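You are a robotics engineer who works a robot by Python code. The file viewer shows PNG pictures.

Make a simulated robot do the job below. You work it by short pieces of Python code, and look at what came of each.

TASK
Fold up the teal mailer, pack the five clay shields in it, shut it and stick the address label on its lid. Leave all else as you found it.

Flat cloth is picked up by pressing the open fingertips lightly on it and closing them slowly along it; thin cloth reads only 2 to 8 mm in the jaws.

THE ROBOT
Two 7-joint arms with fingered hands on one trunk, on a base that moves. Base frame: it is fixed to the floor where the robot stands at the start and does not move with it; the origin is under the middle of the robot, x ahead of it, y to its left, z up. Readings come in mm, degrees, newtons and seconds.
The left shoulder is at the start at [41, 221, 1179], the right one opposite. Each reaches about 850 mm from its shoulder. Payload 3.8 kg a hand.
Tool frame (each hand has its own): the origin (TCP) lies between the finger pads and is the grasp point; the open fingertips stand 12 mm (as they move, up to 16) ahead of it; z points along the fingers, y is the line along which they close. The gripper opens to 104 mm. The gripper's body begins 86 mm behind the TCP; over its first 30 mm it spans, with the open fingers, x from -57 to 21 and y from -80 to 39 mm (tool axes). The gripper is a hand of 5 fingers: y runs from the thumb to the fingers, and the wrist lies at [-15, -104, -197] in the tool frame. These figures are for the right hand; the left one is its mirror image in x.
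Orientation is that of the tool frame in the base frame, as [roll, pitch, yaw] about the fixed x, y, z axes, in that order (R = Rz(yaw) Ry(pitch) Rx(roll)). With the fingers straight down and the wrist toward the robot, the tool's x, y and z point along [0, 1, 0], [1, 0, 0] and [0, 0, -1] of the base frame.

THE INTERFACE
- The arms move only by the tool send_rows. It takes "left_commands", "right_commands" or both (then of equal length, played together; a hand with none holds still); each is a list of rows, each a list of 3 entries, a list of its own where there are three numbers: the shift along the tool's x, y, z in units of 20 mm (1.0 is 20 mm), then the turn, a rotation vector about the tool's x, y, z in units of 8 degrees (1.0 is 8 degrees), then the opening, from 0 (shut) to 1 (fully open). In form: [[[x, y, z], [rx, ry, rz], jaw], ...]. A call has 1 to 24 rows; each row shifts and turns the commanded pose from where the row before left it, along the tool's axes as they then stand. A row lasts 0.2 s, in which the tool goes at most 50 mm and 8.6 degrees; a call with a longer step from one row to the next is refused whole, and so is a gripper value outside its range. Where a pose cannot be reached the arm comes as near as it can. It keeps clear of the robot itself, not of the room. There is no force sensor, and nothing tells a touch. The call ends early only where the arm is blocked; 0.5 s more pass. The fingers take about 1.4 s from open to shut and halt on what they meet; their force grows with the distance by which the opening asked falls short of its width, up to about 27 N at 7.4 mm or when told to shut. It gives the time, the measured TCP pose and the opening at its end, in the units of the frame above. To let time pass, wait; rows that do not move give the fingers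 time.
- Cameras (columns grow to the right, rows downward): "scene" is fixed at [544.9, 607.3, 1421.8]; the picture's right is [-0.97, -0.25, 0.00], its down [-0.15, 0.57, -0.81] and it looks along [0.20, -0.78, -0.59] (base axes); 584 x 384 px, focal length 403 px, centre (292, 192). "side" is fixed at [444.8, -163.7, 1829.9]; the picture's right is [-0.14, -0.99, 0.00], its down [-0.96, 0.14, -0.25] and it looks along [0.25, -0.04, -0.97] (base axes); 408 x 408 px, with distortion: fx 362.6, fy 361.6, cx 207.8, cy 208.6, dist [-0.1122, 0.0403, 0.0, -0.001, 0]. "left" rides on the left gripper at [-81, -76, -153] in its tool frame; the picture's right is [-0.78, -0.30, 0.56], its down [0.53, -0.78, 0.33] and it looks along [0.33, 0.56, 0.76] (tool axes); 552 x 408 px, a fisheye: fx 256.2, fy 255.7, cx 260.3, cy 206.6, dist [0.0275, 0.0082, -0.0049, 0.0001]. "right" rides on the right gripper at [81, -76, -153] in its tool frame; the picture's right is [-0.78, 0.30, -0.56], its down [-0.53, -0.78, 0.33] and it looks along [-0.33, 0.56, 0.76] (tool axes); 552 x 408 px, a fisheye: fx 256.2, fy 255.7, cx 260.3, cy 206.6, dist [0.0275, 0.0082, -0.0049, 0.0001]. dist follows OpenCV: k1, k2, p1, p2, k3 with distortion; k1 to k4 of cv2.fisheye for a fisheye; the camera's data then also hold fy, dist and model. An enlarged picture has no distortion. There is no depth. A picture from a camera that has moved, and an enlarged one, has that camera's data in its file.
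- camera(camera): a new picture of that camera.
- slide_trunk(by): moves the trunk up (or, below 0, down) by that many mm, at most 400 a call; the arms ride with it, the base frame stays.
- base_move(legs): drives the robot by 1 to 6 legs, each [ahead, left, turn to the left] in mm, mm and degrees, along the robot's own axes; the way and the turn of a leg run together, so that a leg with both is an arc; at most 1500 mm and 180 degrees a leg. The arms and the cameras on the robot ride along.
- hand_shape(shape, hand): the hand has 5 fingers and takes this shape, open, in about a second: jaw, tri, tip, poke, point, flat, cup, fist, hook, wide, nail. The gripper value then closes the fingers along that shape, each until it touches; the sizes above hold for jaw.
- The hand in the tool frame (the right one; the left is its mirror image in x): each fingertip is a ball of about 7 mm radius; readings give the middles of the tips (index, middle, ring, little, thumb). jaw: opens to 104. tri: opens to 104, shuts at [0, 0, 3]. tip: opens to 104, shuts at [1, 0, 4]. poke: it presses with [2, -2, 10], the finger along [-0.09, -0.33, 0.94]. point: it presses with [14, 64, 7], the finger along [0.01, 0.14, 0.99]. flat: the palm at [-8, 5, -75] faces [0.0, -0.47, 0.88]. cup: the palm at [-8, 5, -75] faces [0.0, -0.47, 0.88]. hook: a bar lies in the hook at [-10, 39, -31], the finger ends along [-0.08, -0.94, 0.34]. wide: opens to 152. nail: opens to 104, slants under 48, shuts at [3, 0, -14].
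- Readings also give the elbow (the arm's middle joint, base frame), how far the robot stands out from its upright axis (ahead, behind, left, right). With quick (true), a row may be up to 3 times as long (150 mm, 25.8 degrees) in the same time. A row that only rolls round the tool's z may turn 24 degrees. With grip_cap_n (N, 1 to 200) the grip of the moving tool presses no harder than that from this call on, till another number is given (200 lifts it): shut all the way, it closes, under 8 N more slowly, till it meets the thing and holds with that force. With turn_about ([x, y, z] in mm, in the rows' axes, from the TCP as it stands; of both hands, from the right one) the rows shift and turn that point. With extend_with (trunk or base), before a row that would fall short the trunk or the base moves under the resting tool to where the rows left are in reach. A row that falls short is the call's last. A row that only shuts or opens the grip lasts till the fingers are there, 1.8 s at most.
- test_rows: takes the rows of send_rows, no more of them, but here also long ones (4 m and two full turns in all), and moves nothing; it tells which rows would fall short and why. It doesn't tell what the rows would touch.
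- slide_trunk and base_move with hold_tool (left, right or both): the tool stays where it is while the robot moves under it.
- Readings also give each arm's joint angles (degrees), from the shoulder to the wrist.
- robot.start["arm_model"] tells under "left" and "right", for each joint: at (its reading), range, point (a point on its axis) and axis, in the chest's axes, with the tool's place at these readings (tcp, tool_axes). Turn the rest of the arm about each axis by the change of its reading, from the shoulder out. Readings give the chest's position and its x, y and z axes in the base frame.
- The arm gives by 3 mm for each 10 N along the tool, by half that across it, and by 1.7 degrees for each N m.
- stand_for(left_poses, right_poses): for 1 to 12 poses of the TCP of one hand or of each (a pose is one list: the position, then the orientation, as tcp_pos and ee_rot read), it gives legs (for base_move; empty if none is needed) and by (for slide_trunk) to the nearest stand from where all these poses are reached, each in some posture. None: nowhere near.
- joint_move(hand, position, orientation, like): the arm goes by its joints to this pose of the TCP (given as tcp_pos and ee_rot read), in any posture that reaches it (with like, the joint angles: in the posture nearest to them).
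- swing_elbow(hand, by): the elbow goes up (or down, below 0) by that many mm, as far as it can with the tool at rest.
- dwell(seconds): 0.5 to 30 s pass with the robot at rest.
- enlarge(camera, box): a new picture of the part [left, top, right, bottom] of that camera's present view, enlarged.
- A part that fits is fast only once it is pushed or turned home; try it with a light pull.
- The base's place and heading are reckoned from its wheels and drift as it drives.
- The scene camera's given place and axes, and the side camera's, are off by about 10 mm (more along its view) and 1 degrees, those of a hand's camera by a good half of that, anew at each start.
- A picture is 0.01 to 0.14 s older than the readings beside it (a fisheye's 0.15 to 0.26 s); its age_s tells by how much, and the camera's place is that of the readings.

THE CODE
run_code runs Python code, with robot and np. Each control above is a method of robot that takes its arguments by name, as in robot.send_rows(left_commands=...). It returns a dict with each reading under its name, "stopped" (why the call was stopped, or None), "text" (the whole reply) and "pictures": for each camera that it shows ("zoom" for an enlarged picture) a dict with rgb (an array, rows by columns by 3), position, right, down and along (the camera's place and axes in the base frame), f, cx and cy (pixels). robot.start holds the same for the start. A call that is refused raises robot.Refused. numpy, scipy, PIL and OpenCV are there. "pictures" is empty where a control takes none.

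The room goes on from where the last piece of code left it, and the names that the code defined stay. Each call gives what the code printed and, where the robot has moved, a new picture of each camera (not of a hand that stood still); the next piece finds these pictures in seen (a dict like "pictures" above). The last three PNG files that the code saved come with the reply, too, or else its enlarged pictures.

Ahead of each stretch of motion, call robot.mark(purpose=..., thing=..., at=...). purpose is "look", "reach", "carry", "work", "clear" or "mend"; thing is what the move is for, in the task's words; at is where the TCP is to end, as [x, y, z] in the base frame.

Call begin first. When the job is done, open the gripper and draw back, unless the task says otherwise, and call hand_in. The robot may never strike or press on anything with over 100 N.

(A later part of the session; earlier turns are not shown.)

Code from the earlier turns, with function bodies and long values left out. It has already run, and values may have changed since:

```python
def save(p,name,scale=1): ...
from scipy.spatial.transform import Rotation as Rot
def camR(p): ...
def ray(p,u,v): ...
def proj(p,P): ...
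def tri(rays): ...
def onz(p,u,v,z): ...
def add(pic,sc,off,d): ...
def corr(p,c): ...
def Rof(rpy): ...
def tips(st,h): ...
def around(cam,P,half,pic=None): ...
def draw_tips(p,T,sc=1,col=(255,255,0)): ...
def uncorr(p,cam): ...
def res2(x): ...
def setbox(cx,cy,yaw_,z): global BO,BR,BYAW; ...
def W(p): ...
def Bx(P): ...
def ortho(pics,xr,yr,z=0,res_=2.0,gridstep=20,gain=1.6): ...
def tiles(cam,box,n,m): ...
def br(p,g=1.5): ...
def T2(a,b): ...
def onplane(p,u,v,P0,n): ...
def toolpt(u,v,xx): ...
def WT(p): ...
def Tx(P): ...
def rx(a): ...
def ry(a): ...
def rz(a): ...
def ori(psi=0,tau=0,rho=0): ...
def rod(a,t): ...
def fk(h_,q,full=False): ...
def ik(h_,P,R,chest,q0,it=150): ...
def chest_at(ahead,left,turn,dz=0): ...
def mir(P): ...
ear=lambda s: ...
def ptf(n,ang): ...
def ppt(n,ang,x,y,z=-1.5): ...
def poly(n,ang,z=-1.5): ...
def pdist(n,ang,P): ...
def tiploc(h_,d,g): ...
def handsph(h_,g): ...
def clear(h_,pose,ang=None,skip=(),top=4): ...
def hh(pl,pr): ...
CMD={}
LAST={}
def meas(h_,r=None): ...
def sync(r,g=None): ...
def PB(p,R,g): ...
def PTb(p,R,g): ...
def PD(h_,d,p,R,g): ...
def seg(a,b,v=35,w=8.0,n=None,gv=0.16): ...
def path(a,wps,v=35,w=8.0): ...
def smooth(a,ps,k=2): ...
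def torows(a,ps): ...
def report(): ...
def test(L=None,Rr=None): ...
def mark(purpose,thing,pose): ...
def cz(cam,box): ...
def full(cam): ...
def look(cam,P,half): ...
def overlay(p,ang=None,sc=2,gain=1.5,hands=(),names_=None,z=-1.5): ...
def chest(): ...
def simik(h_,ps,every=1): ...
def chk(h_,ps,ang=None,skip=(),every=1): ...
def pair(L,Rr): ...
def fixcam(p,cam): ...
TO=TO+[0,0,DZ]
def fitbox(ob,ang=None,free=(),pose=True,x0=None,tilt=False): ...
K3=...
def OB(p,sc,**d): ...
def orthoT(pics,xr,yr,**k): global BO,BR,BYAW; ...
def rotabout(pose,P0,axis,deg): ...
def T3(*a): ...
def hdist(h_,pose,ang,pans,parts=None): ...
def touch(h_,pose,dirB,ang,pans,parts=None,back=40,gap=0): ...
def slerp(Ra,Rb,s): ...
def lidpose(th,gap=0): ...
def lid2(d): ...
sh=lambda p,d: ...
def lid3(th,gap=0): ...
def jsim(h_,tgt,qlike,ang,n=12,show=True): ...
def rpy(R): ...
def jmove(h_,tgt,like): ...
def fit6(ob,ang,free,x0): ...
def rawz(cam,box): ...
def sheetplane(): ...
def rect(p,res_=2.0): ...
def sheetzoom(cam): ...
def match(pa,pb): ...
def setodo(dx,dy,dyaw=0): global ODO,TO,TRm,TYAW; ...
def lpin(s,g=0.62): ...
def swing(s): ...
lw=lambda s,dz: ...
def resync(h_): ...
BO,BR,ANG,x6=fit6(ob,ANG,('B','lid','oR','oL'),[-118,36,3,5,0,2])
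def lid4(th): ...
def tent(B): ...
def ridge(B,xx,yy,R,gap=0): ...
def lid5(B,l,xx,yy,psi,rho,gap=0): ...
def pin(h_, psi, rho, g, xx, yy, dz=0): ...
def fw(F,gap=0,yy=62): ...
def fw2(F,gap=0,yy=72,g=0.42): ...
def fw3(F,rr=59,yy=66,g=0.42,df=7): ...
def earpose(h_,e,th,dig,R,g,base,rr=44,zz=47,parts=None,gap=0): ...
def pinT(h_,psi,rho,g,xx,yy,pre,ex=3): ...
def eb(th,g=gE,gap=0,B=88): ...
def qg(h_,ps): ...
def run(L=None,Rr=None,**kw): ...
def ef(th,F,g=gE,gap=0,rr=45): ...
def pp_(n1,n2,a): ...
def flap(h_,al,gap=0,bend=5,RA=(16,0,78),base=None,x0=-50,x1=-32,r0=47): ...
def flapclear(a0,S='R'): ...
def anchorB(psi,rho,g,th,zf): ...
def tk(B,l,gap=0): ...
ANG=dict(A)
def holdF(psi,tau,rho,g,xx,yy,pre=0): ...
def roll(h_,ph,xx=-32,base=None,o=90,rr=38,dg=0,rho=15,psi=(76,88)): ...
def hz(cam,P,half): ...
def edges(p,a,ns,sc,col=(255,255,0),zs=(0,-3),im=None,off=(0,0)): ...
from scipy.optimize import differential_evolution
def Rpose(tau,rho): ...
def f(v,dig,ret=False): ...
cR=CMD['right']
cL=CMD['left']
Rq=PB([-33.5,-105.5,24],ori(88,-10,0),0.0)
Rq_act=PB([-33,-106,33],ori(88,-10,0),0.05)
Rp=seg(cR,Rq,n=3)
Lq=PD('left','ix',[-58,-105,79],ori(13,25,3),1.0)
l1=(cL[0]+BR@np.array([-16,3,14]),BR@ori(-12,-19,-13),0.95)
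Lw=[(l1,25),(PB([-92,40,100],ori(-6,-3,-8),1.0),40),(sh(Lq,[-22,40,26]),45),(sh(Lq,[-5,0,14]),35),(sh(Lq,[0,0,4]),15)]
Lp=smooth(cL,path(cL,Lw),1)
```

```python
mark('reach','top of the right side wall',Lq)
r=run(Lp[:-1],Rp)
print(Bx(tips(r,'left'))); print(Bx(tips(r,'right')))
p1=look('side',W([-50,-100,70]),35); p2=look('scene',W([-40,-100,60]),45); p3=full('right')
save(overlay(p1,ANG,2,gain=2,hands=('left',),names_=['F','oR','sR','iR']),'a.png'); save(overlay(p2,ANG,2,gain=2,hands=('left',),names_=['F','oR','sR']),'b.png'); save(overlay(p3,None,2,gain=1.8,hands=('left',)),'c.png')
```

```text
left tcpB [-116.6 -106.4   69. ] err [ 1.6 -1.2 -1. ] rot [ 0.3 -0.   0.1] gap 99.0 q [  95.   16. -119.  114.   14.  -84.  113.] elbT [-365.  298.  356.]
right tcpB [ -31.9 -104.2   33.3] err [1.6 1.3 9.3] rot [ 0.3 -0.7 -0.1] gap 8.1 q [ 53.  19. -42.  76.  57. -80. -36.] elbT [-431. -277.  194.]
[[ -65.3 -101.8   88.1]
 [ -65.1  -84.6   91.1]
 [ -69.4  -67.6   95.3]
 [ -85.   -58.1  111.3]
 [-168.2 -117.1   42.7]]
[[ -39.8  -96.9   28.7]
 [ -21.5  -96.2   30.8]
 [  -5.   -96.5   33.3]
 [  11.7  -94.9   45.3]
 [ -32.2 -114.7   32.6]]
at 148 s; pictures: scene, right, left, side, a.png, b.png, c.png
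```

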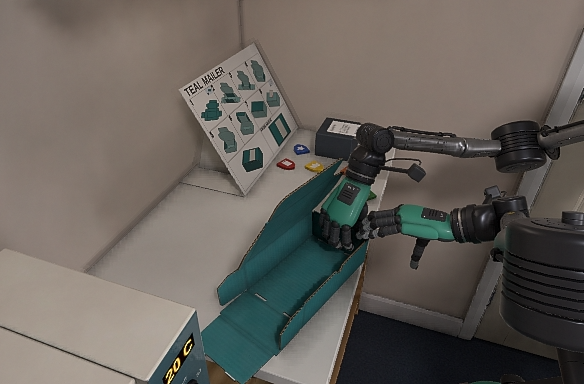

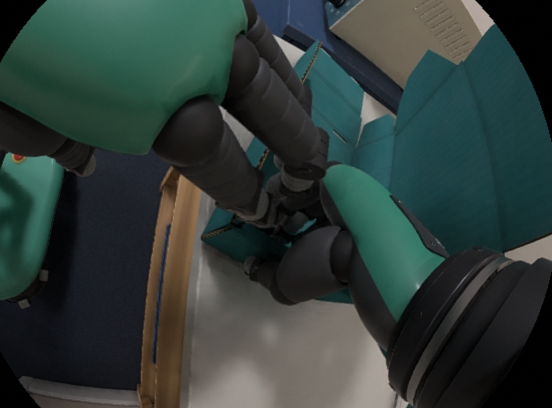

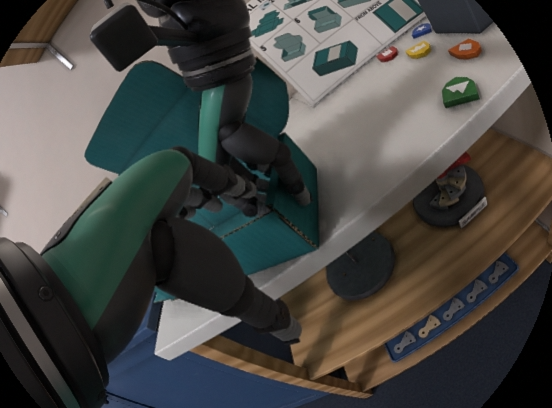

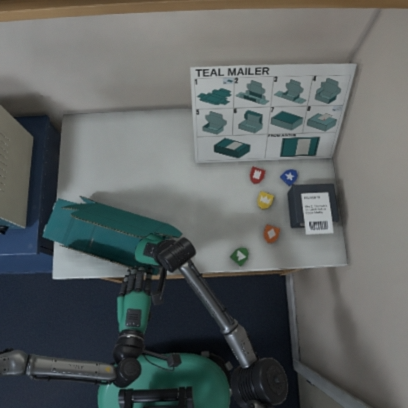

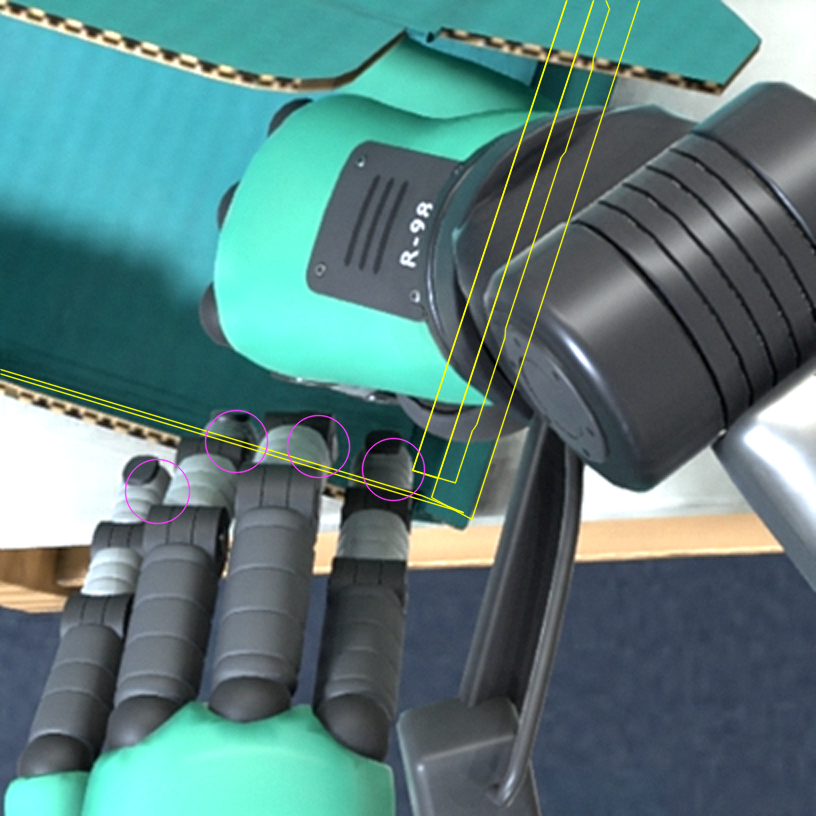

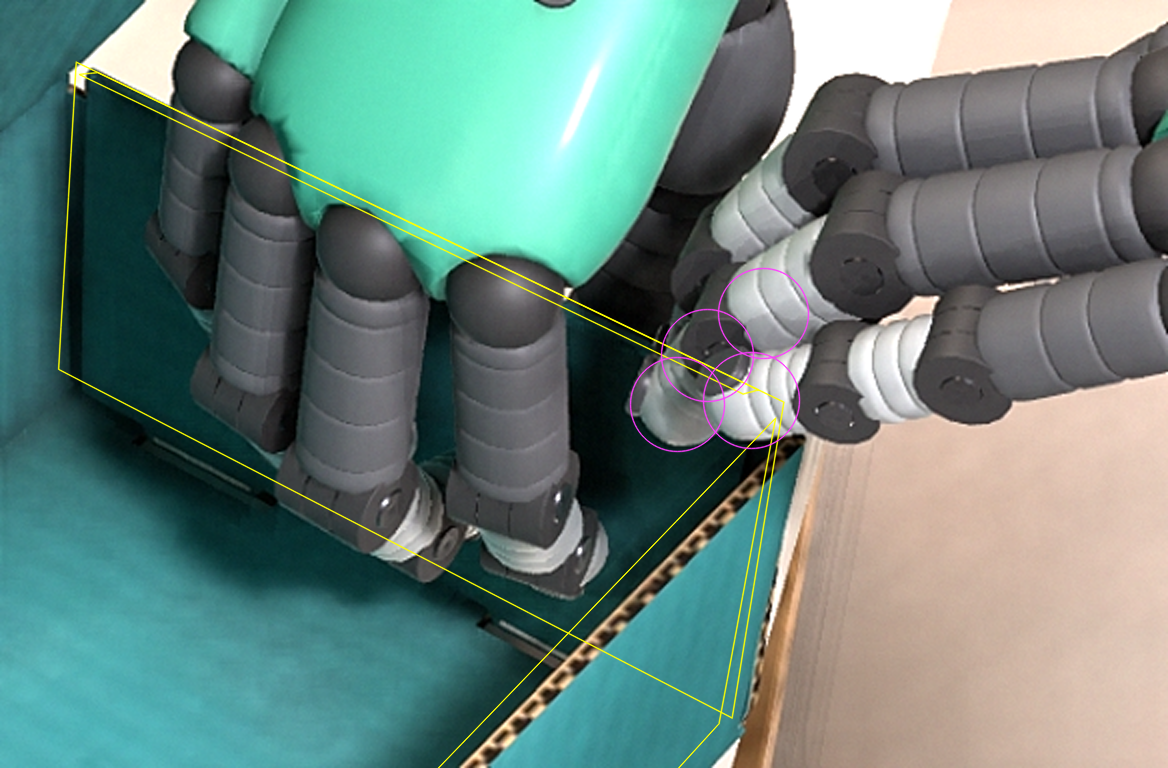

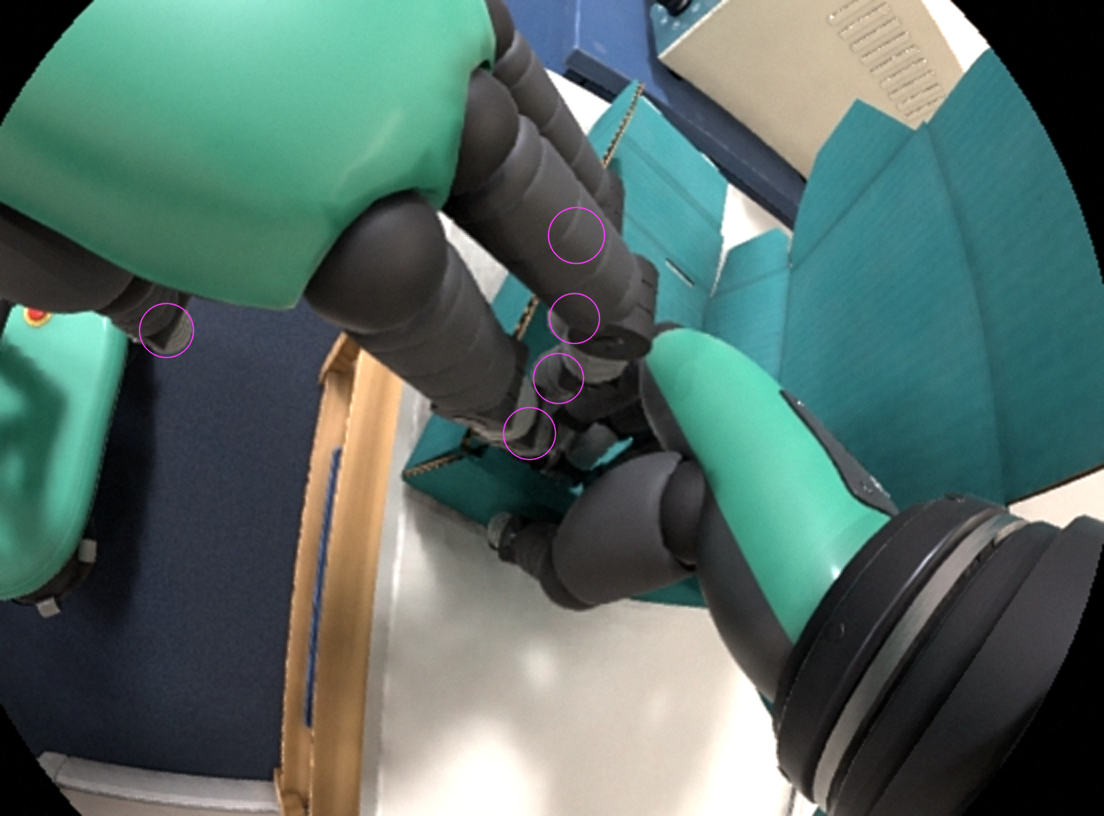

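```python
import inspect
for k,v in K3.items(): print(k,v)
ps=look('side',W([40,0,40]),75); pc=look('scene',W([0,0,40]),110)
print(ps['rgb'].shape,pc['rgb'].shape)
save(overlay(ps,ANG,2,1.3,hands=('left','right')),'a.png',1); save(overlay(pc,ANG,2,1.3,hands=('left','right')),'b.png',1)
save(br(pc,1.3),'c.png',2)
```

```text
iRF ('iR', -61, -248, 0)
iRB ('iR', 61, -248, 0)
iLF ('iL', -61, 248, 0)
iLB ('iL', 61, 248, 0)
eRF ('eFR', -116, -168, 0)
eLF ('eFL', -116, 168, 0)
eRB ('eBR', 116, -168, 0)
eLB ('eBL', 116, 168, 0)
sRF ('base', -35.3, -102, 0)
sRB ('base', 35.3, -102, 0)
sLF ('base', -35.3, 102, 0)
sLB ('base', 35.3, 102, 0)
wL ('wL', 237, 156, 0)
wR ('wR', 237, -156, 0)
wL2 ('wL', 192, 156, 0)
wR2 ('wR', 192, -156, 0)
fL ('F', -134, 106, 0)
fR ('F', -134, -106, 0)
lidL ('lid', 264.5, 98, 0)
lidR ('lid', 264.5, -98, 0)
hL ('lid', 133.5, 98, 0)
hR ('lid', 133.5, -98, 0)
tL ('tk', 325, 71, -1.5)
tR ('tk', 325, -71, -1.5)
bR ('B', 133.5, -106, -1.5)
bL ('B', 133.5, 106, -1.5)
wRm ('wR', 237, -156, -1.5)
wLm ('wL', 237, 156, -1.5)
aRB ('eBR', 129, -143, -1.5)
aRF ('eFR', -129, -143, -1.5)
aLB ('eBL', 129, 143, 0)
aLF ('eFL', -129, 143, -1.5)
iRFm ('iR', -61, -248, -1.5)
iRBm ('iR', 61, -248, -1.5)
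lRB ('eBR', 71.5, -167, -1.5)
lRF ('eFR', -71.5, -167, -1.5)
oRF ('oR', -68, -177, -3)
fRm ('F', -134, -106, -1.5)
oLF ('oL', -68, 177, -3)
iLFm ('iL', -61, 248, -1.5)
iLBm ('iL', 61, 248, -1.5)
lLB ('eBL', 71.5, 167, -1.5)
lLF ('eFL', -71.5, 167, -1.5)
fLm ('F', -134, 106, -1.5)
oLB ('oL', 68, 177, 0)
bLi ('B', 131.5, 106, 0)
bL0 ('base', 66, 107, 0)
(408, 408, 3) (384, 584, 3)
at 148 s; pictures: a.png, b.png, c.png
```

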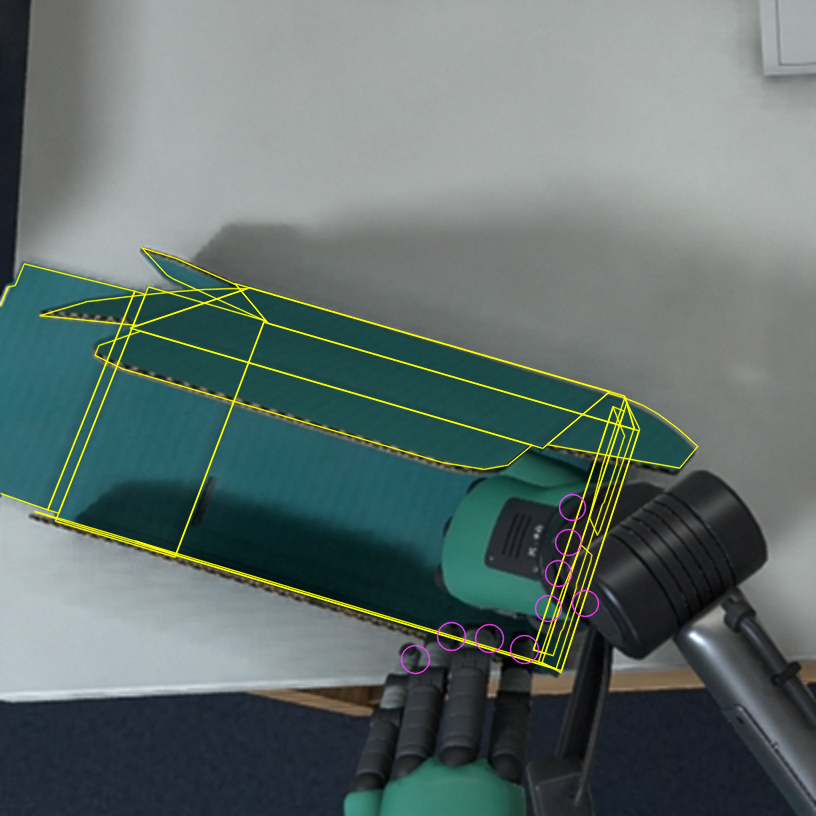

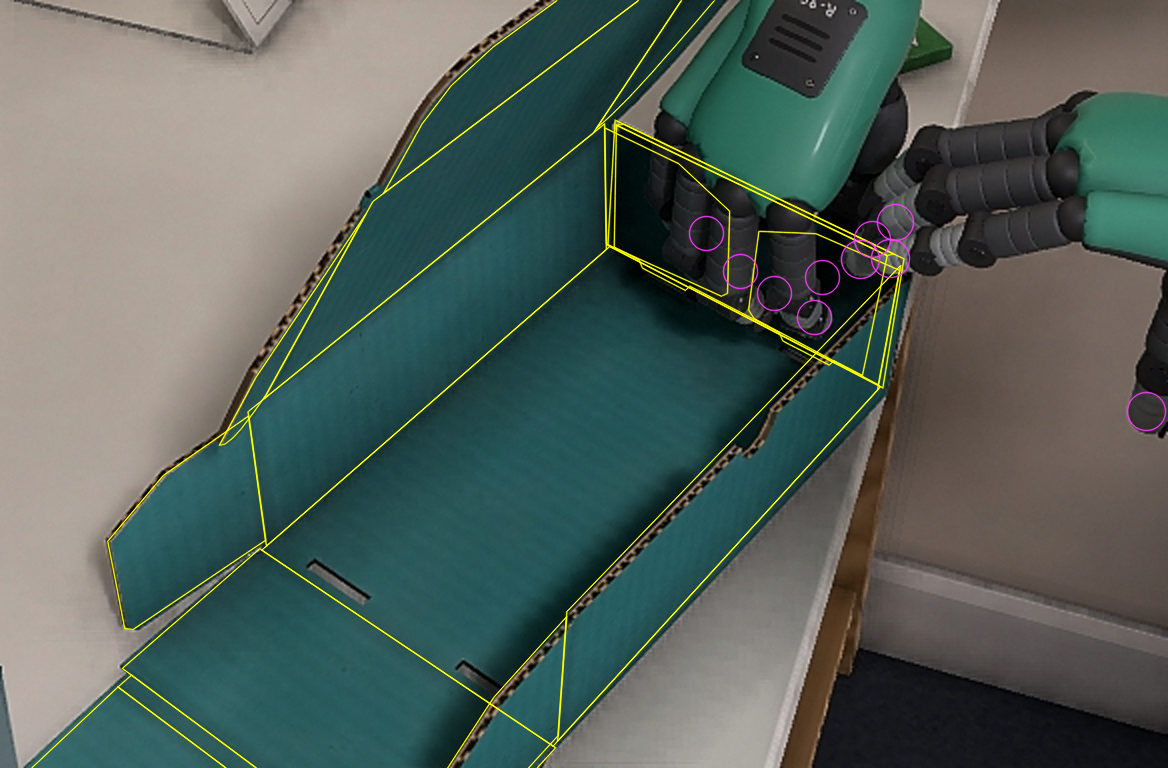

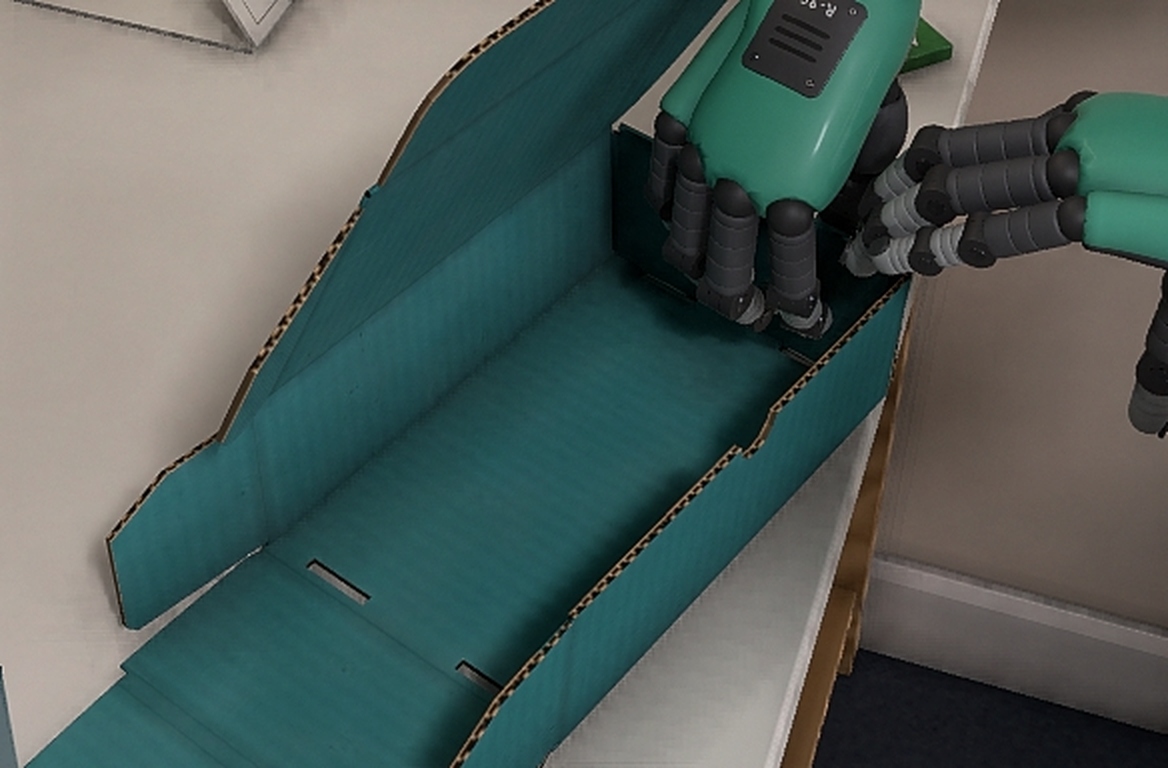

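```python
pc2=look('scene',W([-15,-102,25]),48)
pl=hz('left',W([-55,-104,55]),60); pr=hz('right',W([-50,-104,50]),90)
save(br(pc2,3.0),'a.png',2); save(overlay(pl,ANG,2,1.6,hands=('left','right'),names_=['F','oR','sR','iR']),'b.png',1); save(overlay(pr,ANG,2,1.6,hands=('left','right'),names_=['F','oR','sR','iR']),'c.png',1)
print(Bx(tips(LAST['r'],'left')),Bx(tips(LAST['r'],'right')))
```

```text
[[ -65.3 -101.8   88.1]
 [ -65.1  -84.6   91.1]
 [ -69.4  -67.6   95.3]
 [ -85.   -58.1  111.3]
 [-168.2 -117.1   42.7]] [[ -39.8  -96.9   28.7]
 [ -21.5  -96.2   30.8]
 [  -5.   -96.5   33.3]
 [  11.7  -94.9   45.3]
 [ -32.2 -114.7   32.6]]
at 148 s; pictures: a.png, b.png, c.png
```

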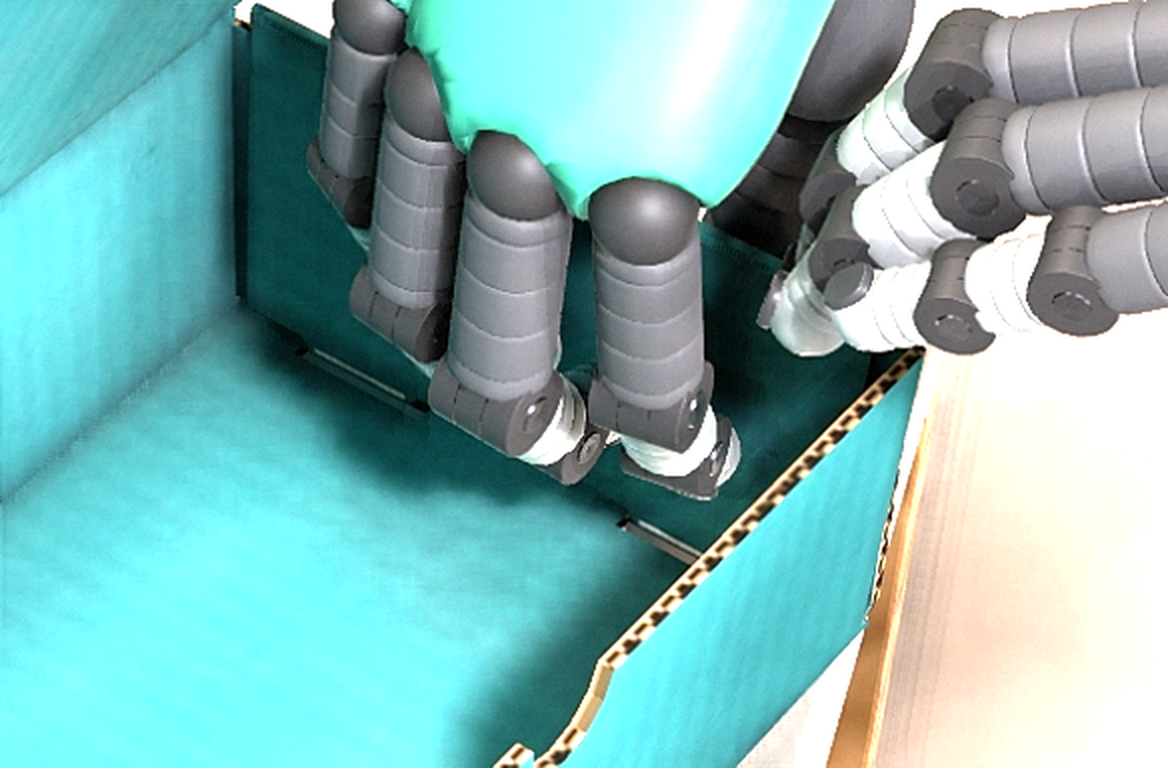

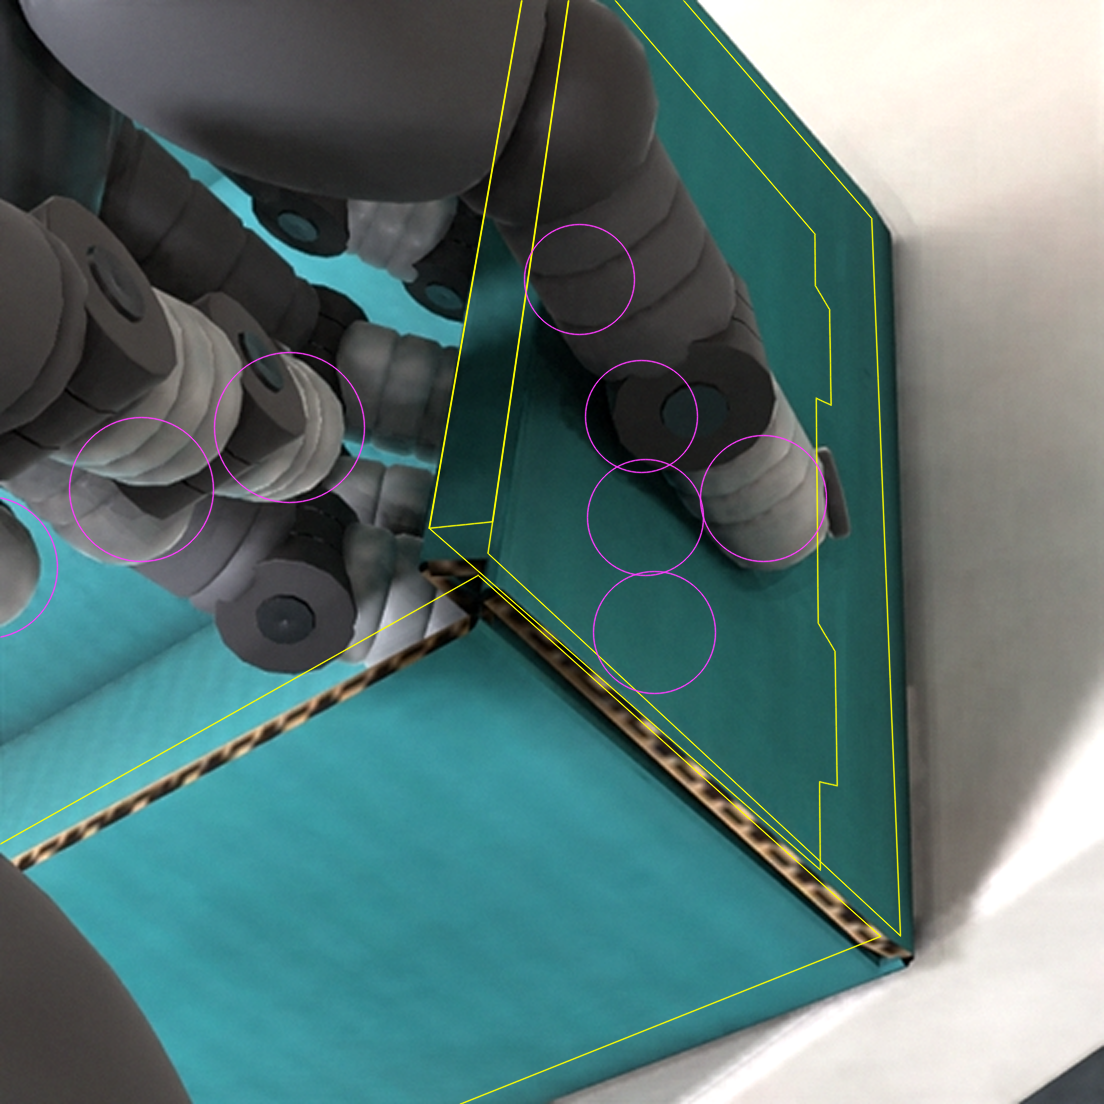

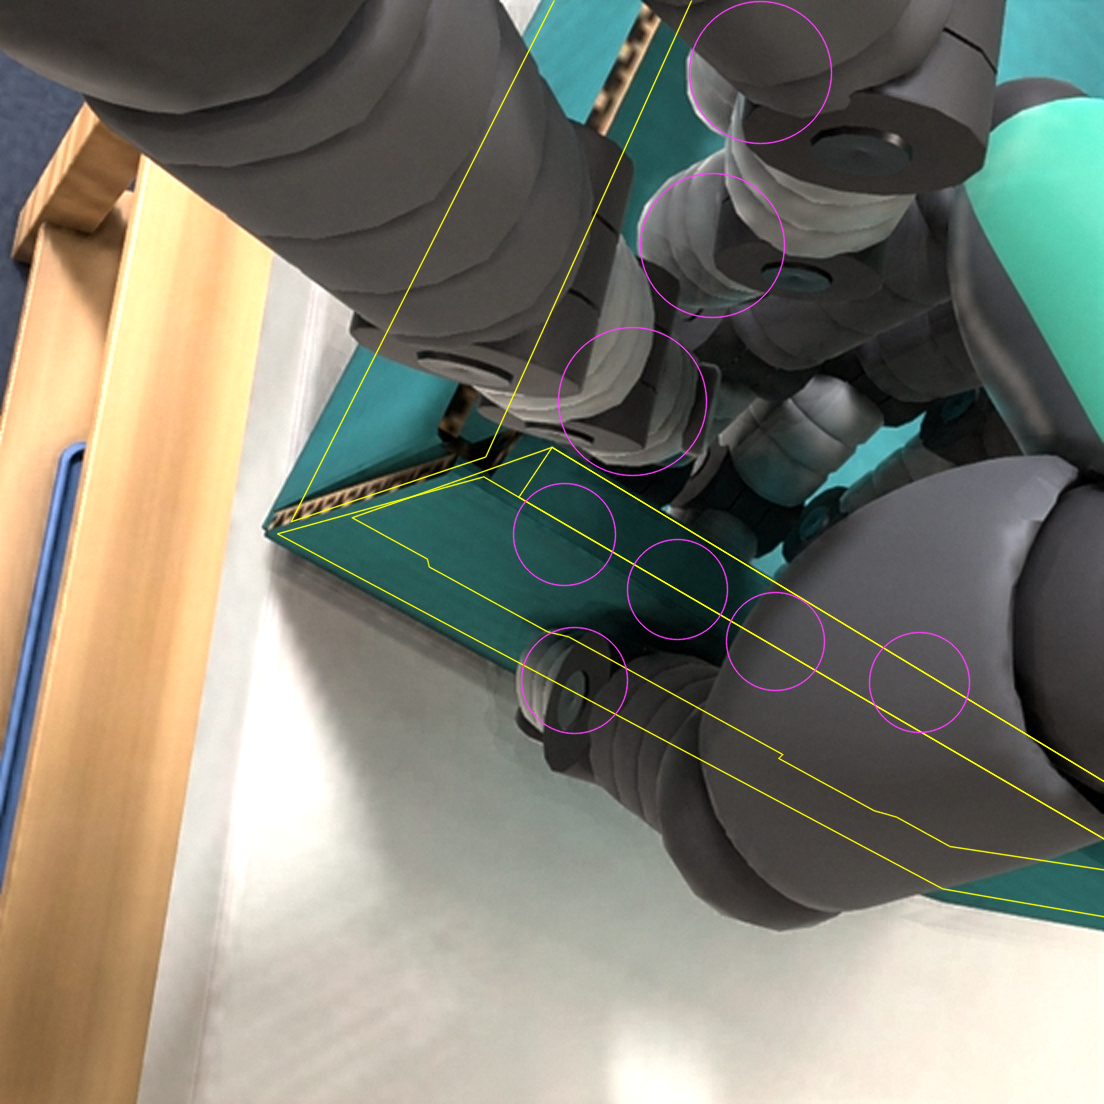

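```python
K3['oRF0']=('oR',-68,-108.5,-3); K3['sRFi']=('sR',-63.5,-183.3,-3); K3['sRFo']=('sR',-63.5,-177,-3)
for k in ['oRF0','sRFi','sRFo']: print(k,ppt(K3[k][0],ANG,*K3[k][1:]))
ob=OB(pl,2,oRF0=(912,958),sRFi=(425,562),sRFo=(487,560))+OB(pr,2,oRF0=(265,530))+OB(pc,2,sLB=(338,581),eLB=(109,541))+OB(ps,2,wLm=(144,248),wRm=(697,446))
x,A=fitbox(ob,ANG,free=('sR','eBL','wL','wR','lid'))
print(Bx([x[0],x[1],TO[2]]))
```

```text
oRF0 [ -68.  -110.    -1.5]
sRFi [ -63.5 -103.6   71.3]
sRFo [ -63.5 -109.2   68.3]
centre T [-74.2  39.7  -0. ] yawT -23.46 pitch 0.0 {'sR': 56.0, 'eBL': 1.5, 'wL': 67.2, 'wR': 36.1, 'lid': -7.0} res [ -0.4   2.9  -1.   -0.3  -0.6   0.   -4.5  -2.   -1.7 -10.1   5.3  -7.7  -5.2   5.2  -5.6  -9.7]
[ 1.5 -4.9  0. ]
at 148 s; pictures: none, as the robot has not moved
```

```python
for k in ['eLB','sLB','wLm','wRm','aLB','lLB']:
    P=W(ppt(K3[k][0],ANG,*K3[k][1:])); print(k,np.round(proj(pc,P)[0]*2),np.round(proj(ps,P)[0]*2))
for k in ['oRF0','sRFi','sRFo']:
    P=W(ppt(K3[k][0],ANG,*K3[k][1:])); print(k,np.round(proj(pl,P)[0]*2),np.round(proj(pr,P)[0]*2))
print(pl['rgb'].shape,pr['rgb'].shape)
```

```text
eLB [110. 544.] [141. 250.]
sLB [338. 580.] [254. 379.]
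wLm [256. 378.] [ 40. 316.]
wRm [775. -85.] [680. 468.]
aLB [166. 478.] [174. 261.]
lLB [128. 630.] [169. 277.]
oRF0 [912. 931.] [273. 543.]
sRFi [426. 517.] [556. 452.]
sRFo [489. 510.] [522. 502.]
(552, 552, 3) (552, 552, 3)
at 148 s; pictures: none, as the robot has not moved
```

```python
ob=OB(pl,2,oRF0=(912,958),sRFi=(425,562),sRFo=(487,560))+OB(pr,2,oRF0=(265,530))+OB(pc,2,sLB=(338,581),eLB=(109,541))+OB(ps,2,eLB=(143,249))
x,A=fitbox(ob,ANG,free=('sR','eBL'))
print(Bx([x[0],x[1],TO[2]]))
setbox(x[0],x[1],x[2],TO[2]); ANG.update(A); ANG['iR']=180-ANG['sR']
print(Bx(tips(LAST['r'],'left'))[0],Bx(tips(LAST['r'],'right')))
print(ppt('sR',ANG,-63.5,-183.3,-3))
Rm=meas('right'); print(Bx(Rm[0]),Bx(CMD['right'][0]))
Lc=CMD['left']; print(Bx(Lc[0]), (Rot.from_matrix((BR@ori(13,25,3)).T@Lc[1]).as_rotvec(degrees=True)))
for xx in (-59.5,-58):
  for z in (79,74,68):
    q=PD('left','ix',[xx,-104,z],BR.T@Lc[1],1.0); print(xx,z,hh(q,(Rm[0],Rm[1],0.1)),clear('left',q,ANG))
print(hh(Lc,(Rm[0],Rm[1],0.1)))
```

```text
centre T [-75.7  45.6  -0. ] yawT -19.57 pitch -0.0 {'sR': 87.6, 'eBL': -9.4} res [-0.7 -0.2 -0.3  0.1 -1.4 -2.2 -1.  -0.3  0.7 -0.3  0.2 -0.1 -0.1 -0.1]
[-1.8  0.2  0. ]
[ -62.4 -102.7   88.1] [[ -36.9  -97.5   28.7]
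 [ -18.6  -96.7   30.8]
 [  -2.2  -96.7   33.3]
 [  14.5  -95.    45.3]
 [ -29.1 -115.3   32.6]]
[ -63.5 -102.3   68.8]
[ -29.  -104.8   33.3] [ -30.6 -106.1   24. ]
[-115.3 -106.7   70. ] [ 0.   0.3 -0.6]
-59.5 79 (11.3, 'ix1', 'th0') [(3.3, 'sR', 'ix2'), (3.4, 'iR', 'ix2'), (4.3, 'oR', 'ix2'), (5.7, 'F', 'md2')]
-59.5 74 (11.6, 'ix1', 'th0') [(-1.7, 'sR', 'ix2'), (-1.5, 'iR', 'ix2'), (-0.2, 'oR', 'ix2'), (1.3, 'F', 'md2')]
-59.5 68 (12.5, 'ix1', 'th0') [(-7.7, 'sR', 'ix2'), (-6.6, 'iR', 'ix2'), (-3.9, 'oR', 'ix2'), (-2.7, 'eFR', 'ix2')]
-58 79 (9.9, 'ix1', 'th0') [(3.3, 'sR', 'ix2'), (3.4, 'iR', 'ix2'), (4.3, 'oR', 'ix2'), (6.3, 'F', 'md2')]
-58 74 (10.2, 'ix1', 'th0') [(-1.7, 'sR', 'ix2'), (-1.5, 'iR', 'ix2'), (-0.2, 'oR', 'ix2'), (2.2, 'F', 'md2')]
-58 68 (11.1, 'ix1', 'th0') [(-7.7, 'sR', 'ix2'), (-6.6, 'iR', 'ix2'), (-3.9, 'oR', 'ix2'), (-2.6, 'eFR', 'ix2')]
(9.5, 'md1', 'palm')
at 148 s; pictures: none, as the robot has not moved
```

```python
ANG['sR']=62; ANG['iR']=118
Rl=ori(13,25,3)
q1=PD('left','ix',[-58,-104.3,81],Rl,1.0); q2=PD('left','ix',[-58,-104.3,67.5],Rl,1.0)
L=path(CMD['left'],[(q1,10),(q2,5)])
mark('work','mailer: press the top of the right wall down so its tabs click',q2)
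r=run(L,None)
print(Bx(tips(LAST['r'],'left')),Bx(tips(LAST['r'],'right')),Bx(meas('left')[0])-Bx(CMD['left'][0]))
pc2=look('scene',W([-15,-102,25]),48)
pl=hz('left',W([-55,-104,55]),60); pr=hz('right',W([-50,-104,50]),90)
save(br(pc2,3.0),'a.png',2); save(br(pl,1.8),'b.png',2); save(br(pr,1.8),'c.png',2)
```

```text
left tcpB [-110.8 -111.4   48.7] err [ 1.5 -1.9  3.2] rot [ 0.1 -1.   0.2] gap 100.0 q [  93.   15. -121.  111.   11.  -83.  115.] elbT [-365.  292.  342.]
right tcpB [ -29.2 -104.9   33.4] err [1.4 1.2 9.4] rot [ 0.3 -0.8 -0. ] gap 8.1 q [ 53.  19. -42.  76.  57. -80. -36.] elbT [-431. -274.  198.]
[[ -55.2 -104.4   73.3]
 [ -59.7  -89.4   71.6]
 [ -64.1  -72.5   75.7]
 [ -78.3  -61.7   91.7]
 [-162.  -122.3   21.6]] [[ -38.5  -97.3   28.4]
 [ -18.1  -96.7   30.2]
 [  -2.4  -96.7   33.4]
 [  14.3  -95.    45.4]
 [ -29.3 -115.3   32.7]] [ 1.5 -1.9  3.2]
at 149 s; pictures: scene, left, side, a.png, b.png, c.png
```

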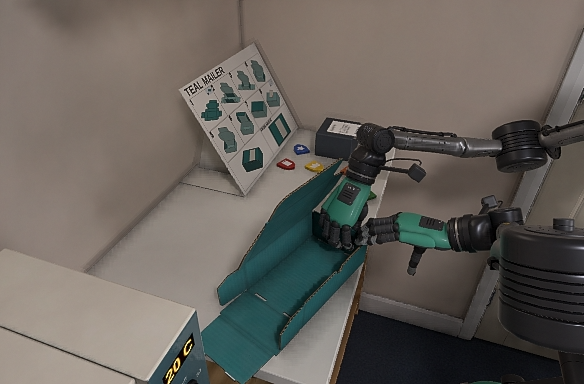

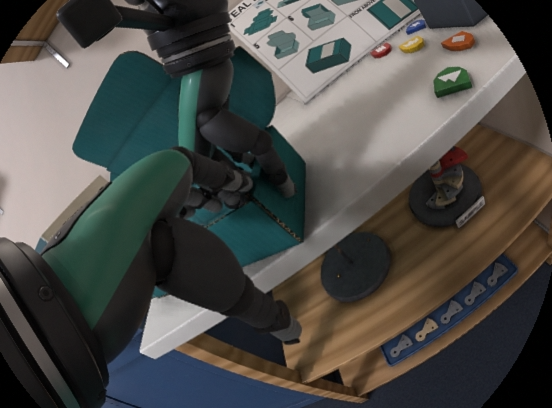

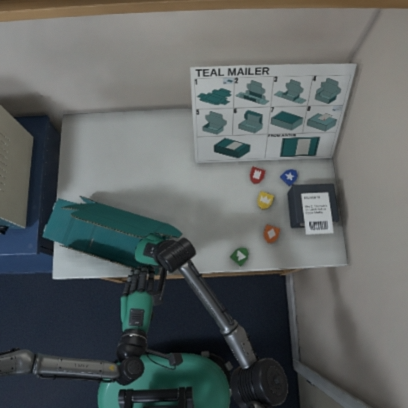

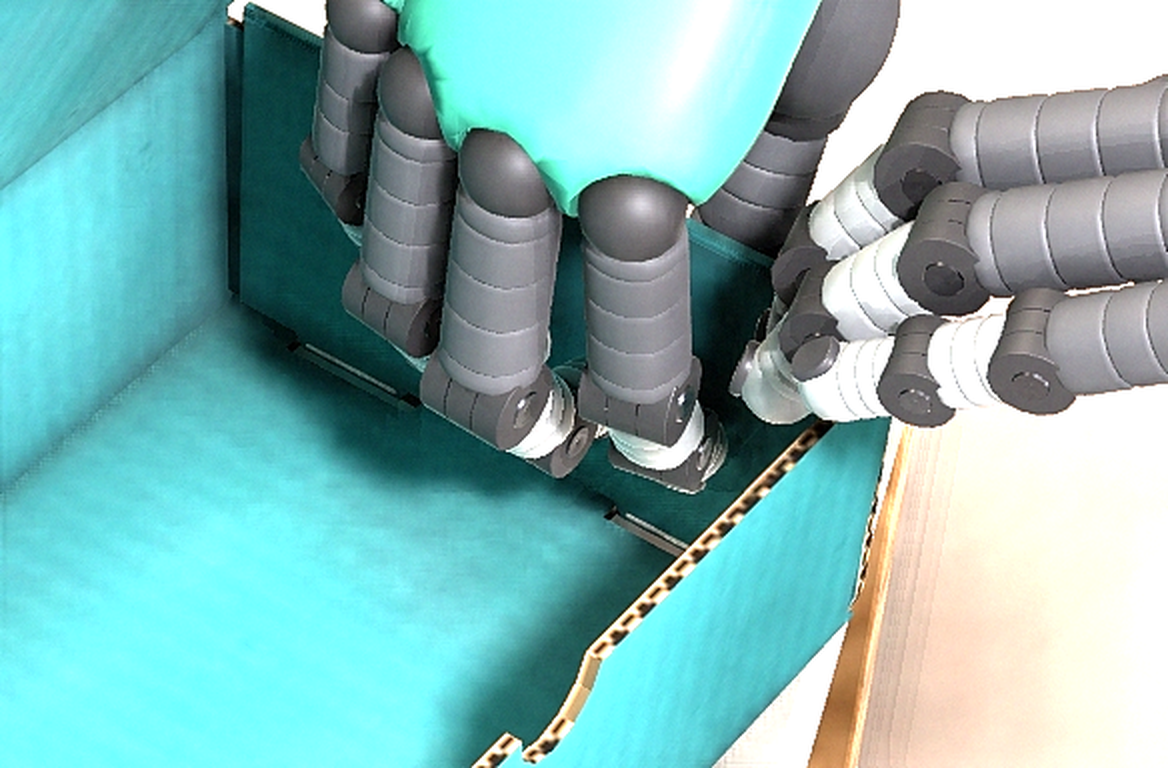

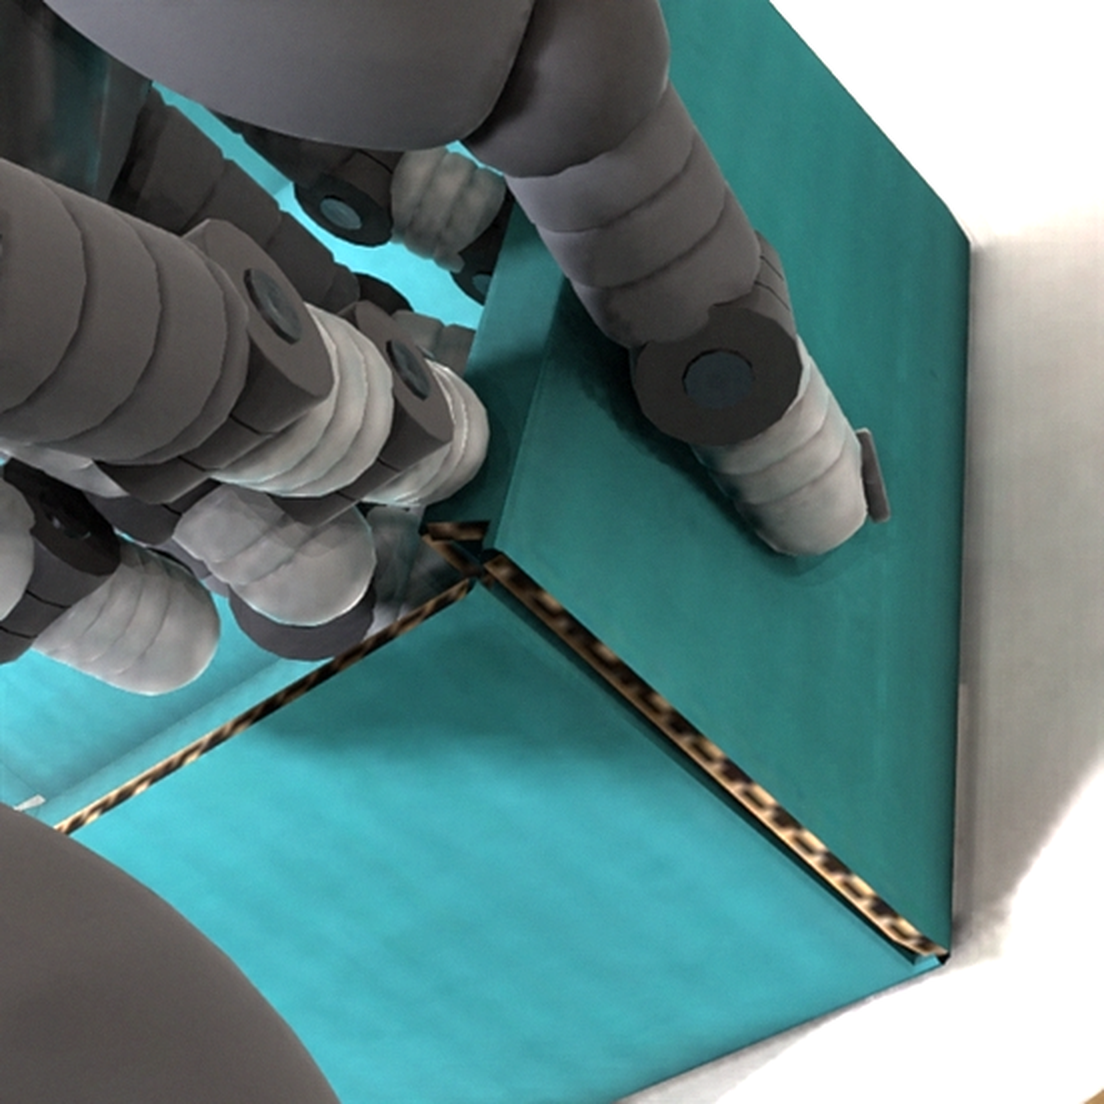

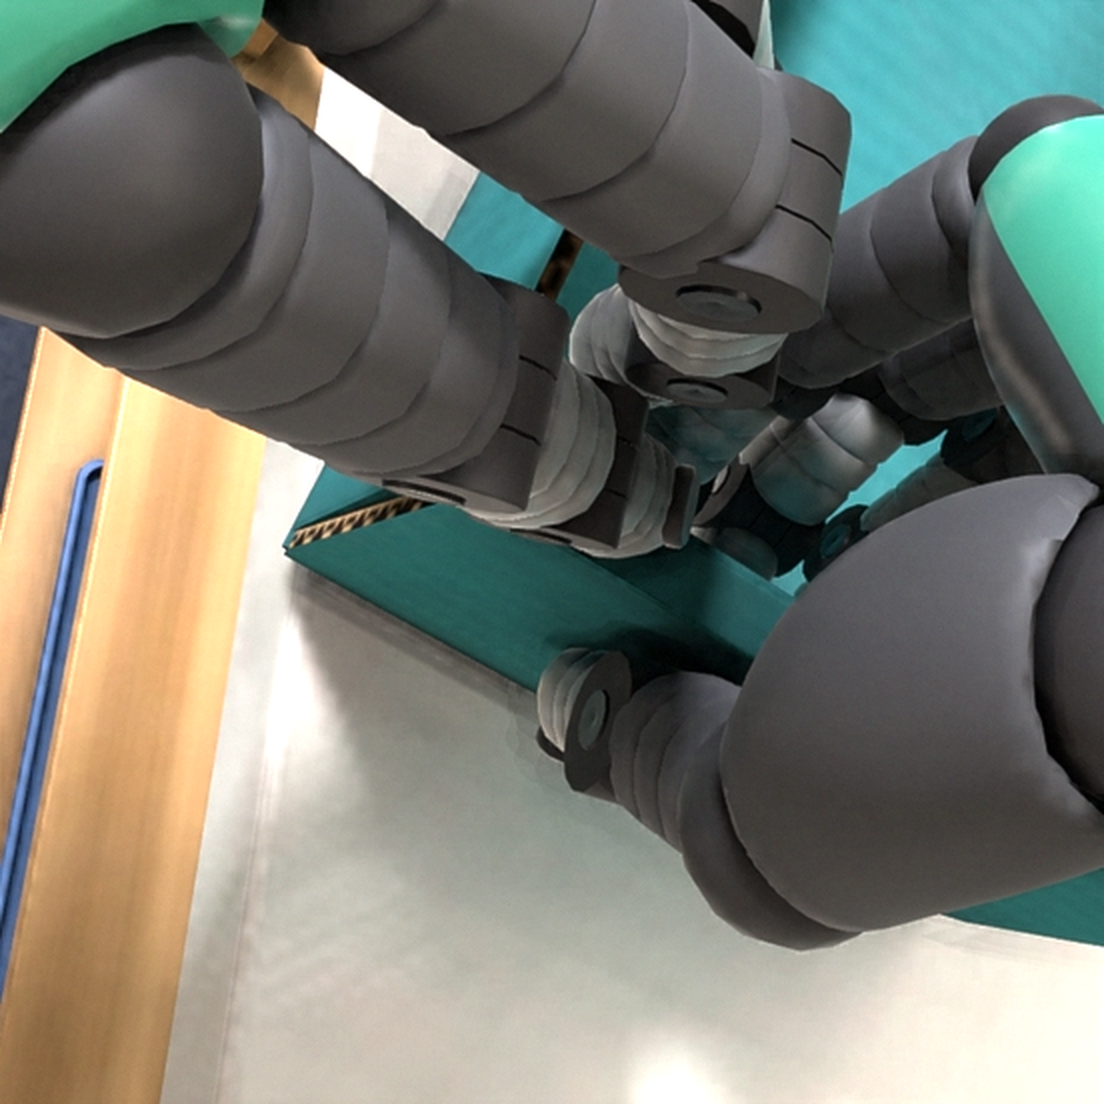

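```python
def ztile(cam,P,half,g=3.0,ov=None):
    p=look(cam,P,half) if cam in('scene','side') else hz(cam,P,half)
    return p
p1=look('scene',W([35,-102,3]),14); p2=look('scene',W([-35,-102,3]),14); p3=look('scene',W([35,102,0]),14); p4=look('scene',W([35,248,0]),20)
im=np.vstack([np.hstack([br(p1,4),br(p2,4)]),np.hstack([br(p3,1.5),br(p4,1.5)])])
save(im,'a.png',1)
im=np.vstack([np.hstack([overlay(p1,ANG,1,4,names_=['iR','base']),overlay(p2,ANG,1,4,names_=['iR','base'])]),np.hstack([overlay(p3,ANG,1,1.5),overlay(p4,ANG,1,1.5)])])
save(im,'b.png',1)
pl2=hz('left',W([-62,-104,66]),20); save(br(pl2,3),'c.png',2)
```

```text
at 149 s; pictures: a.png, b.png, c.png
```

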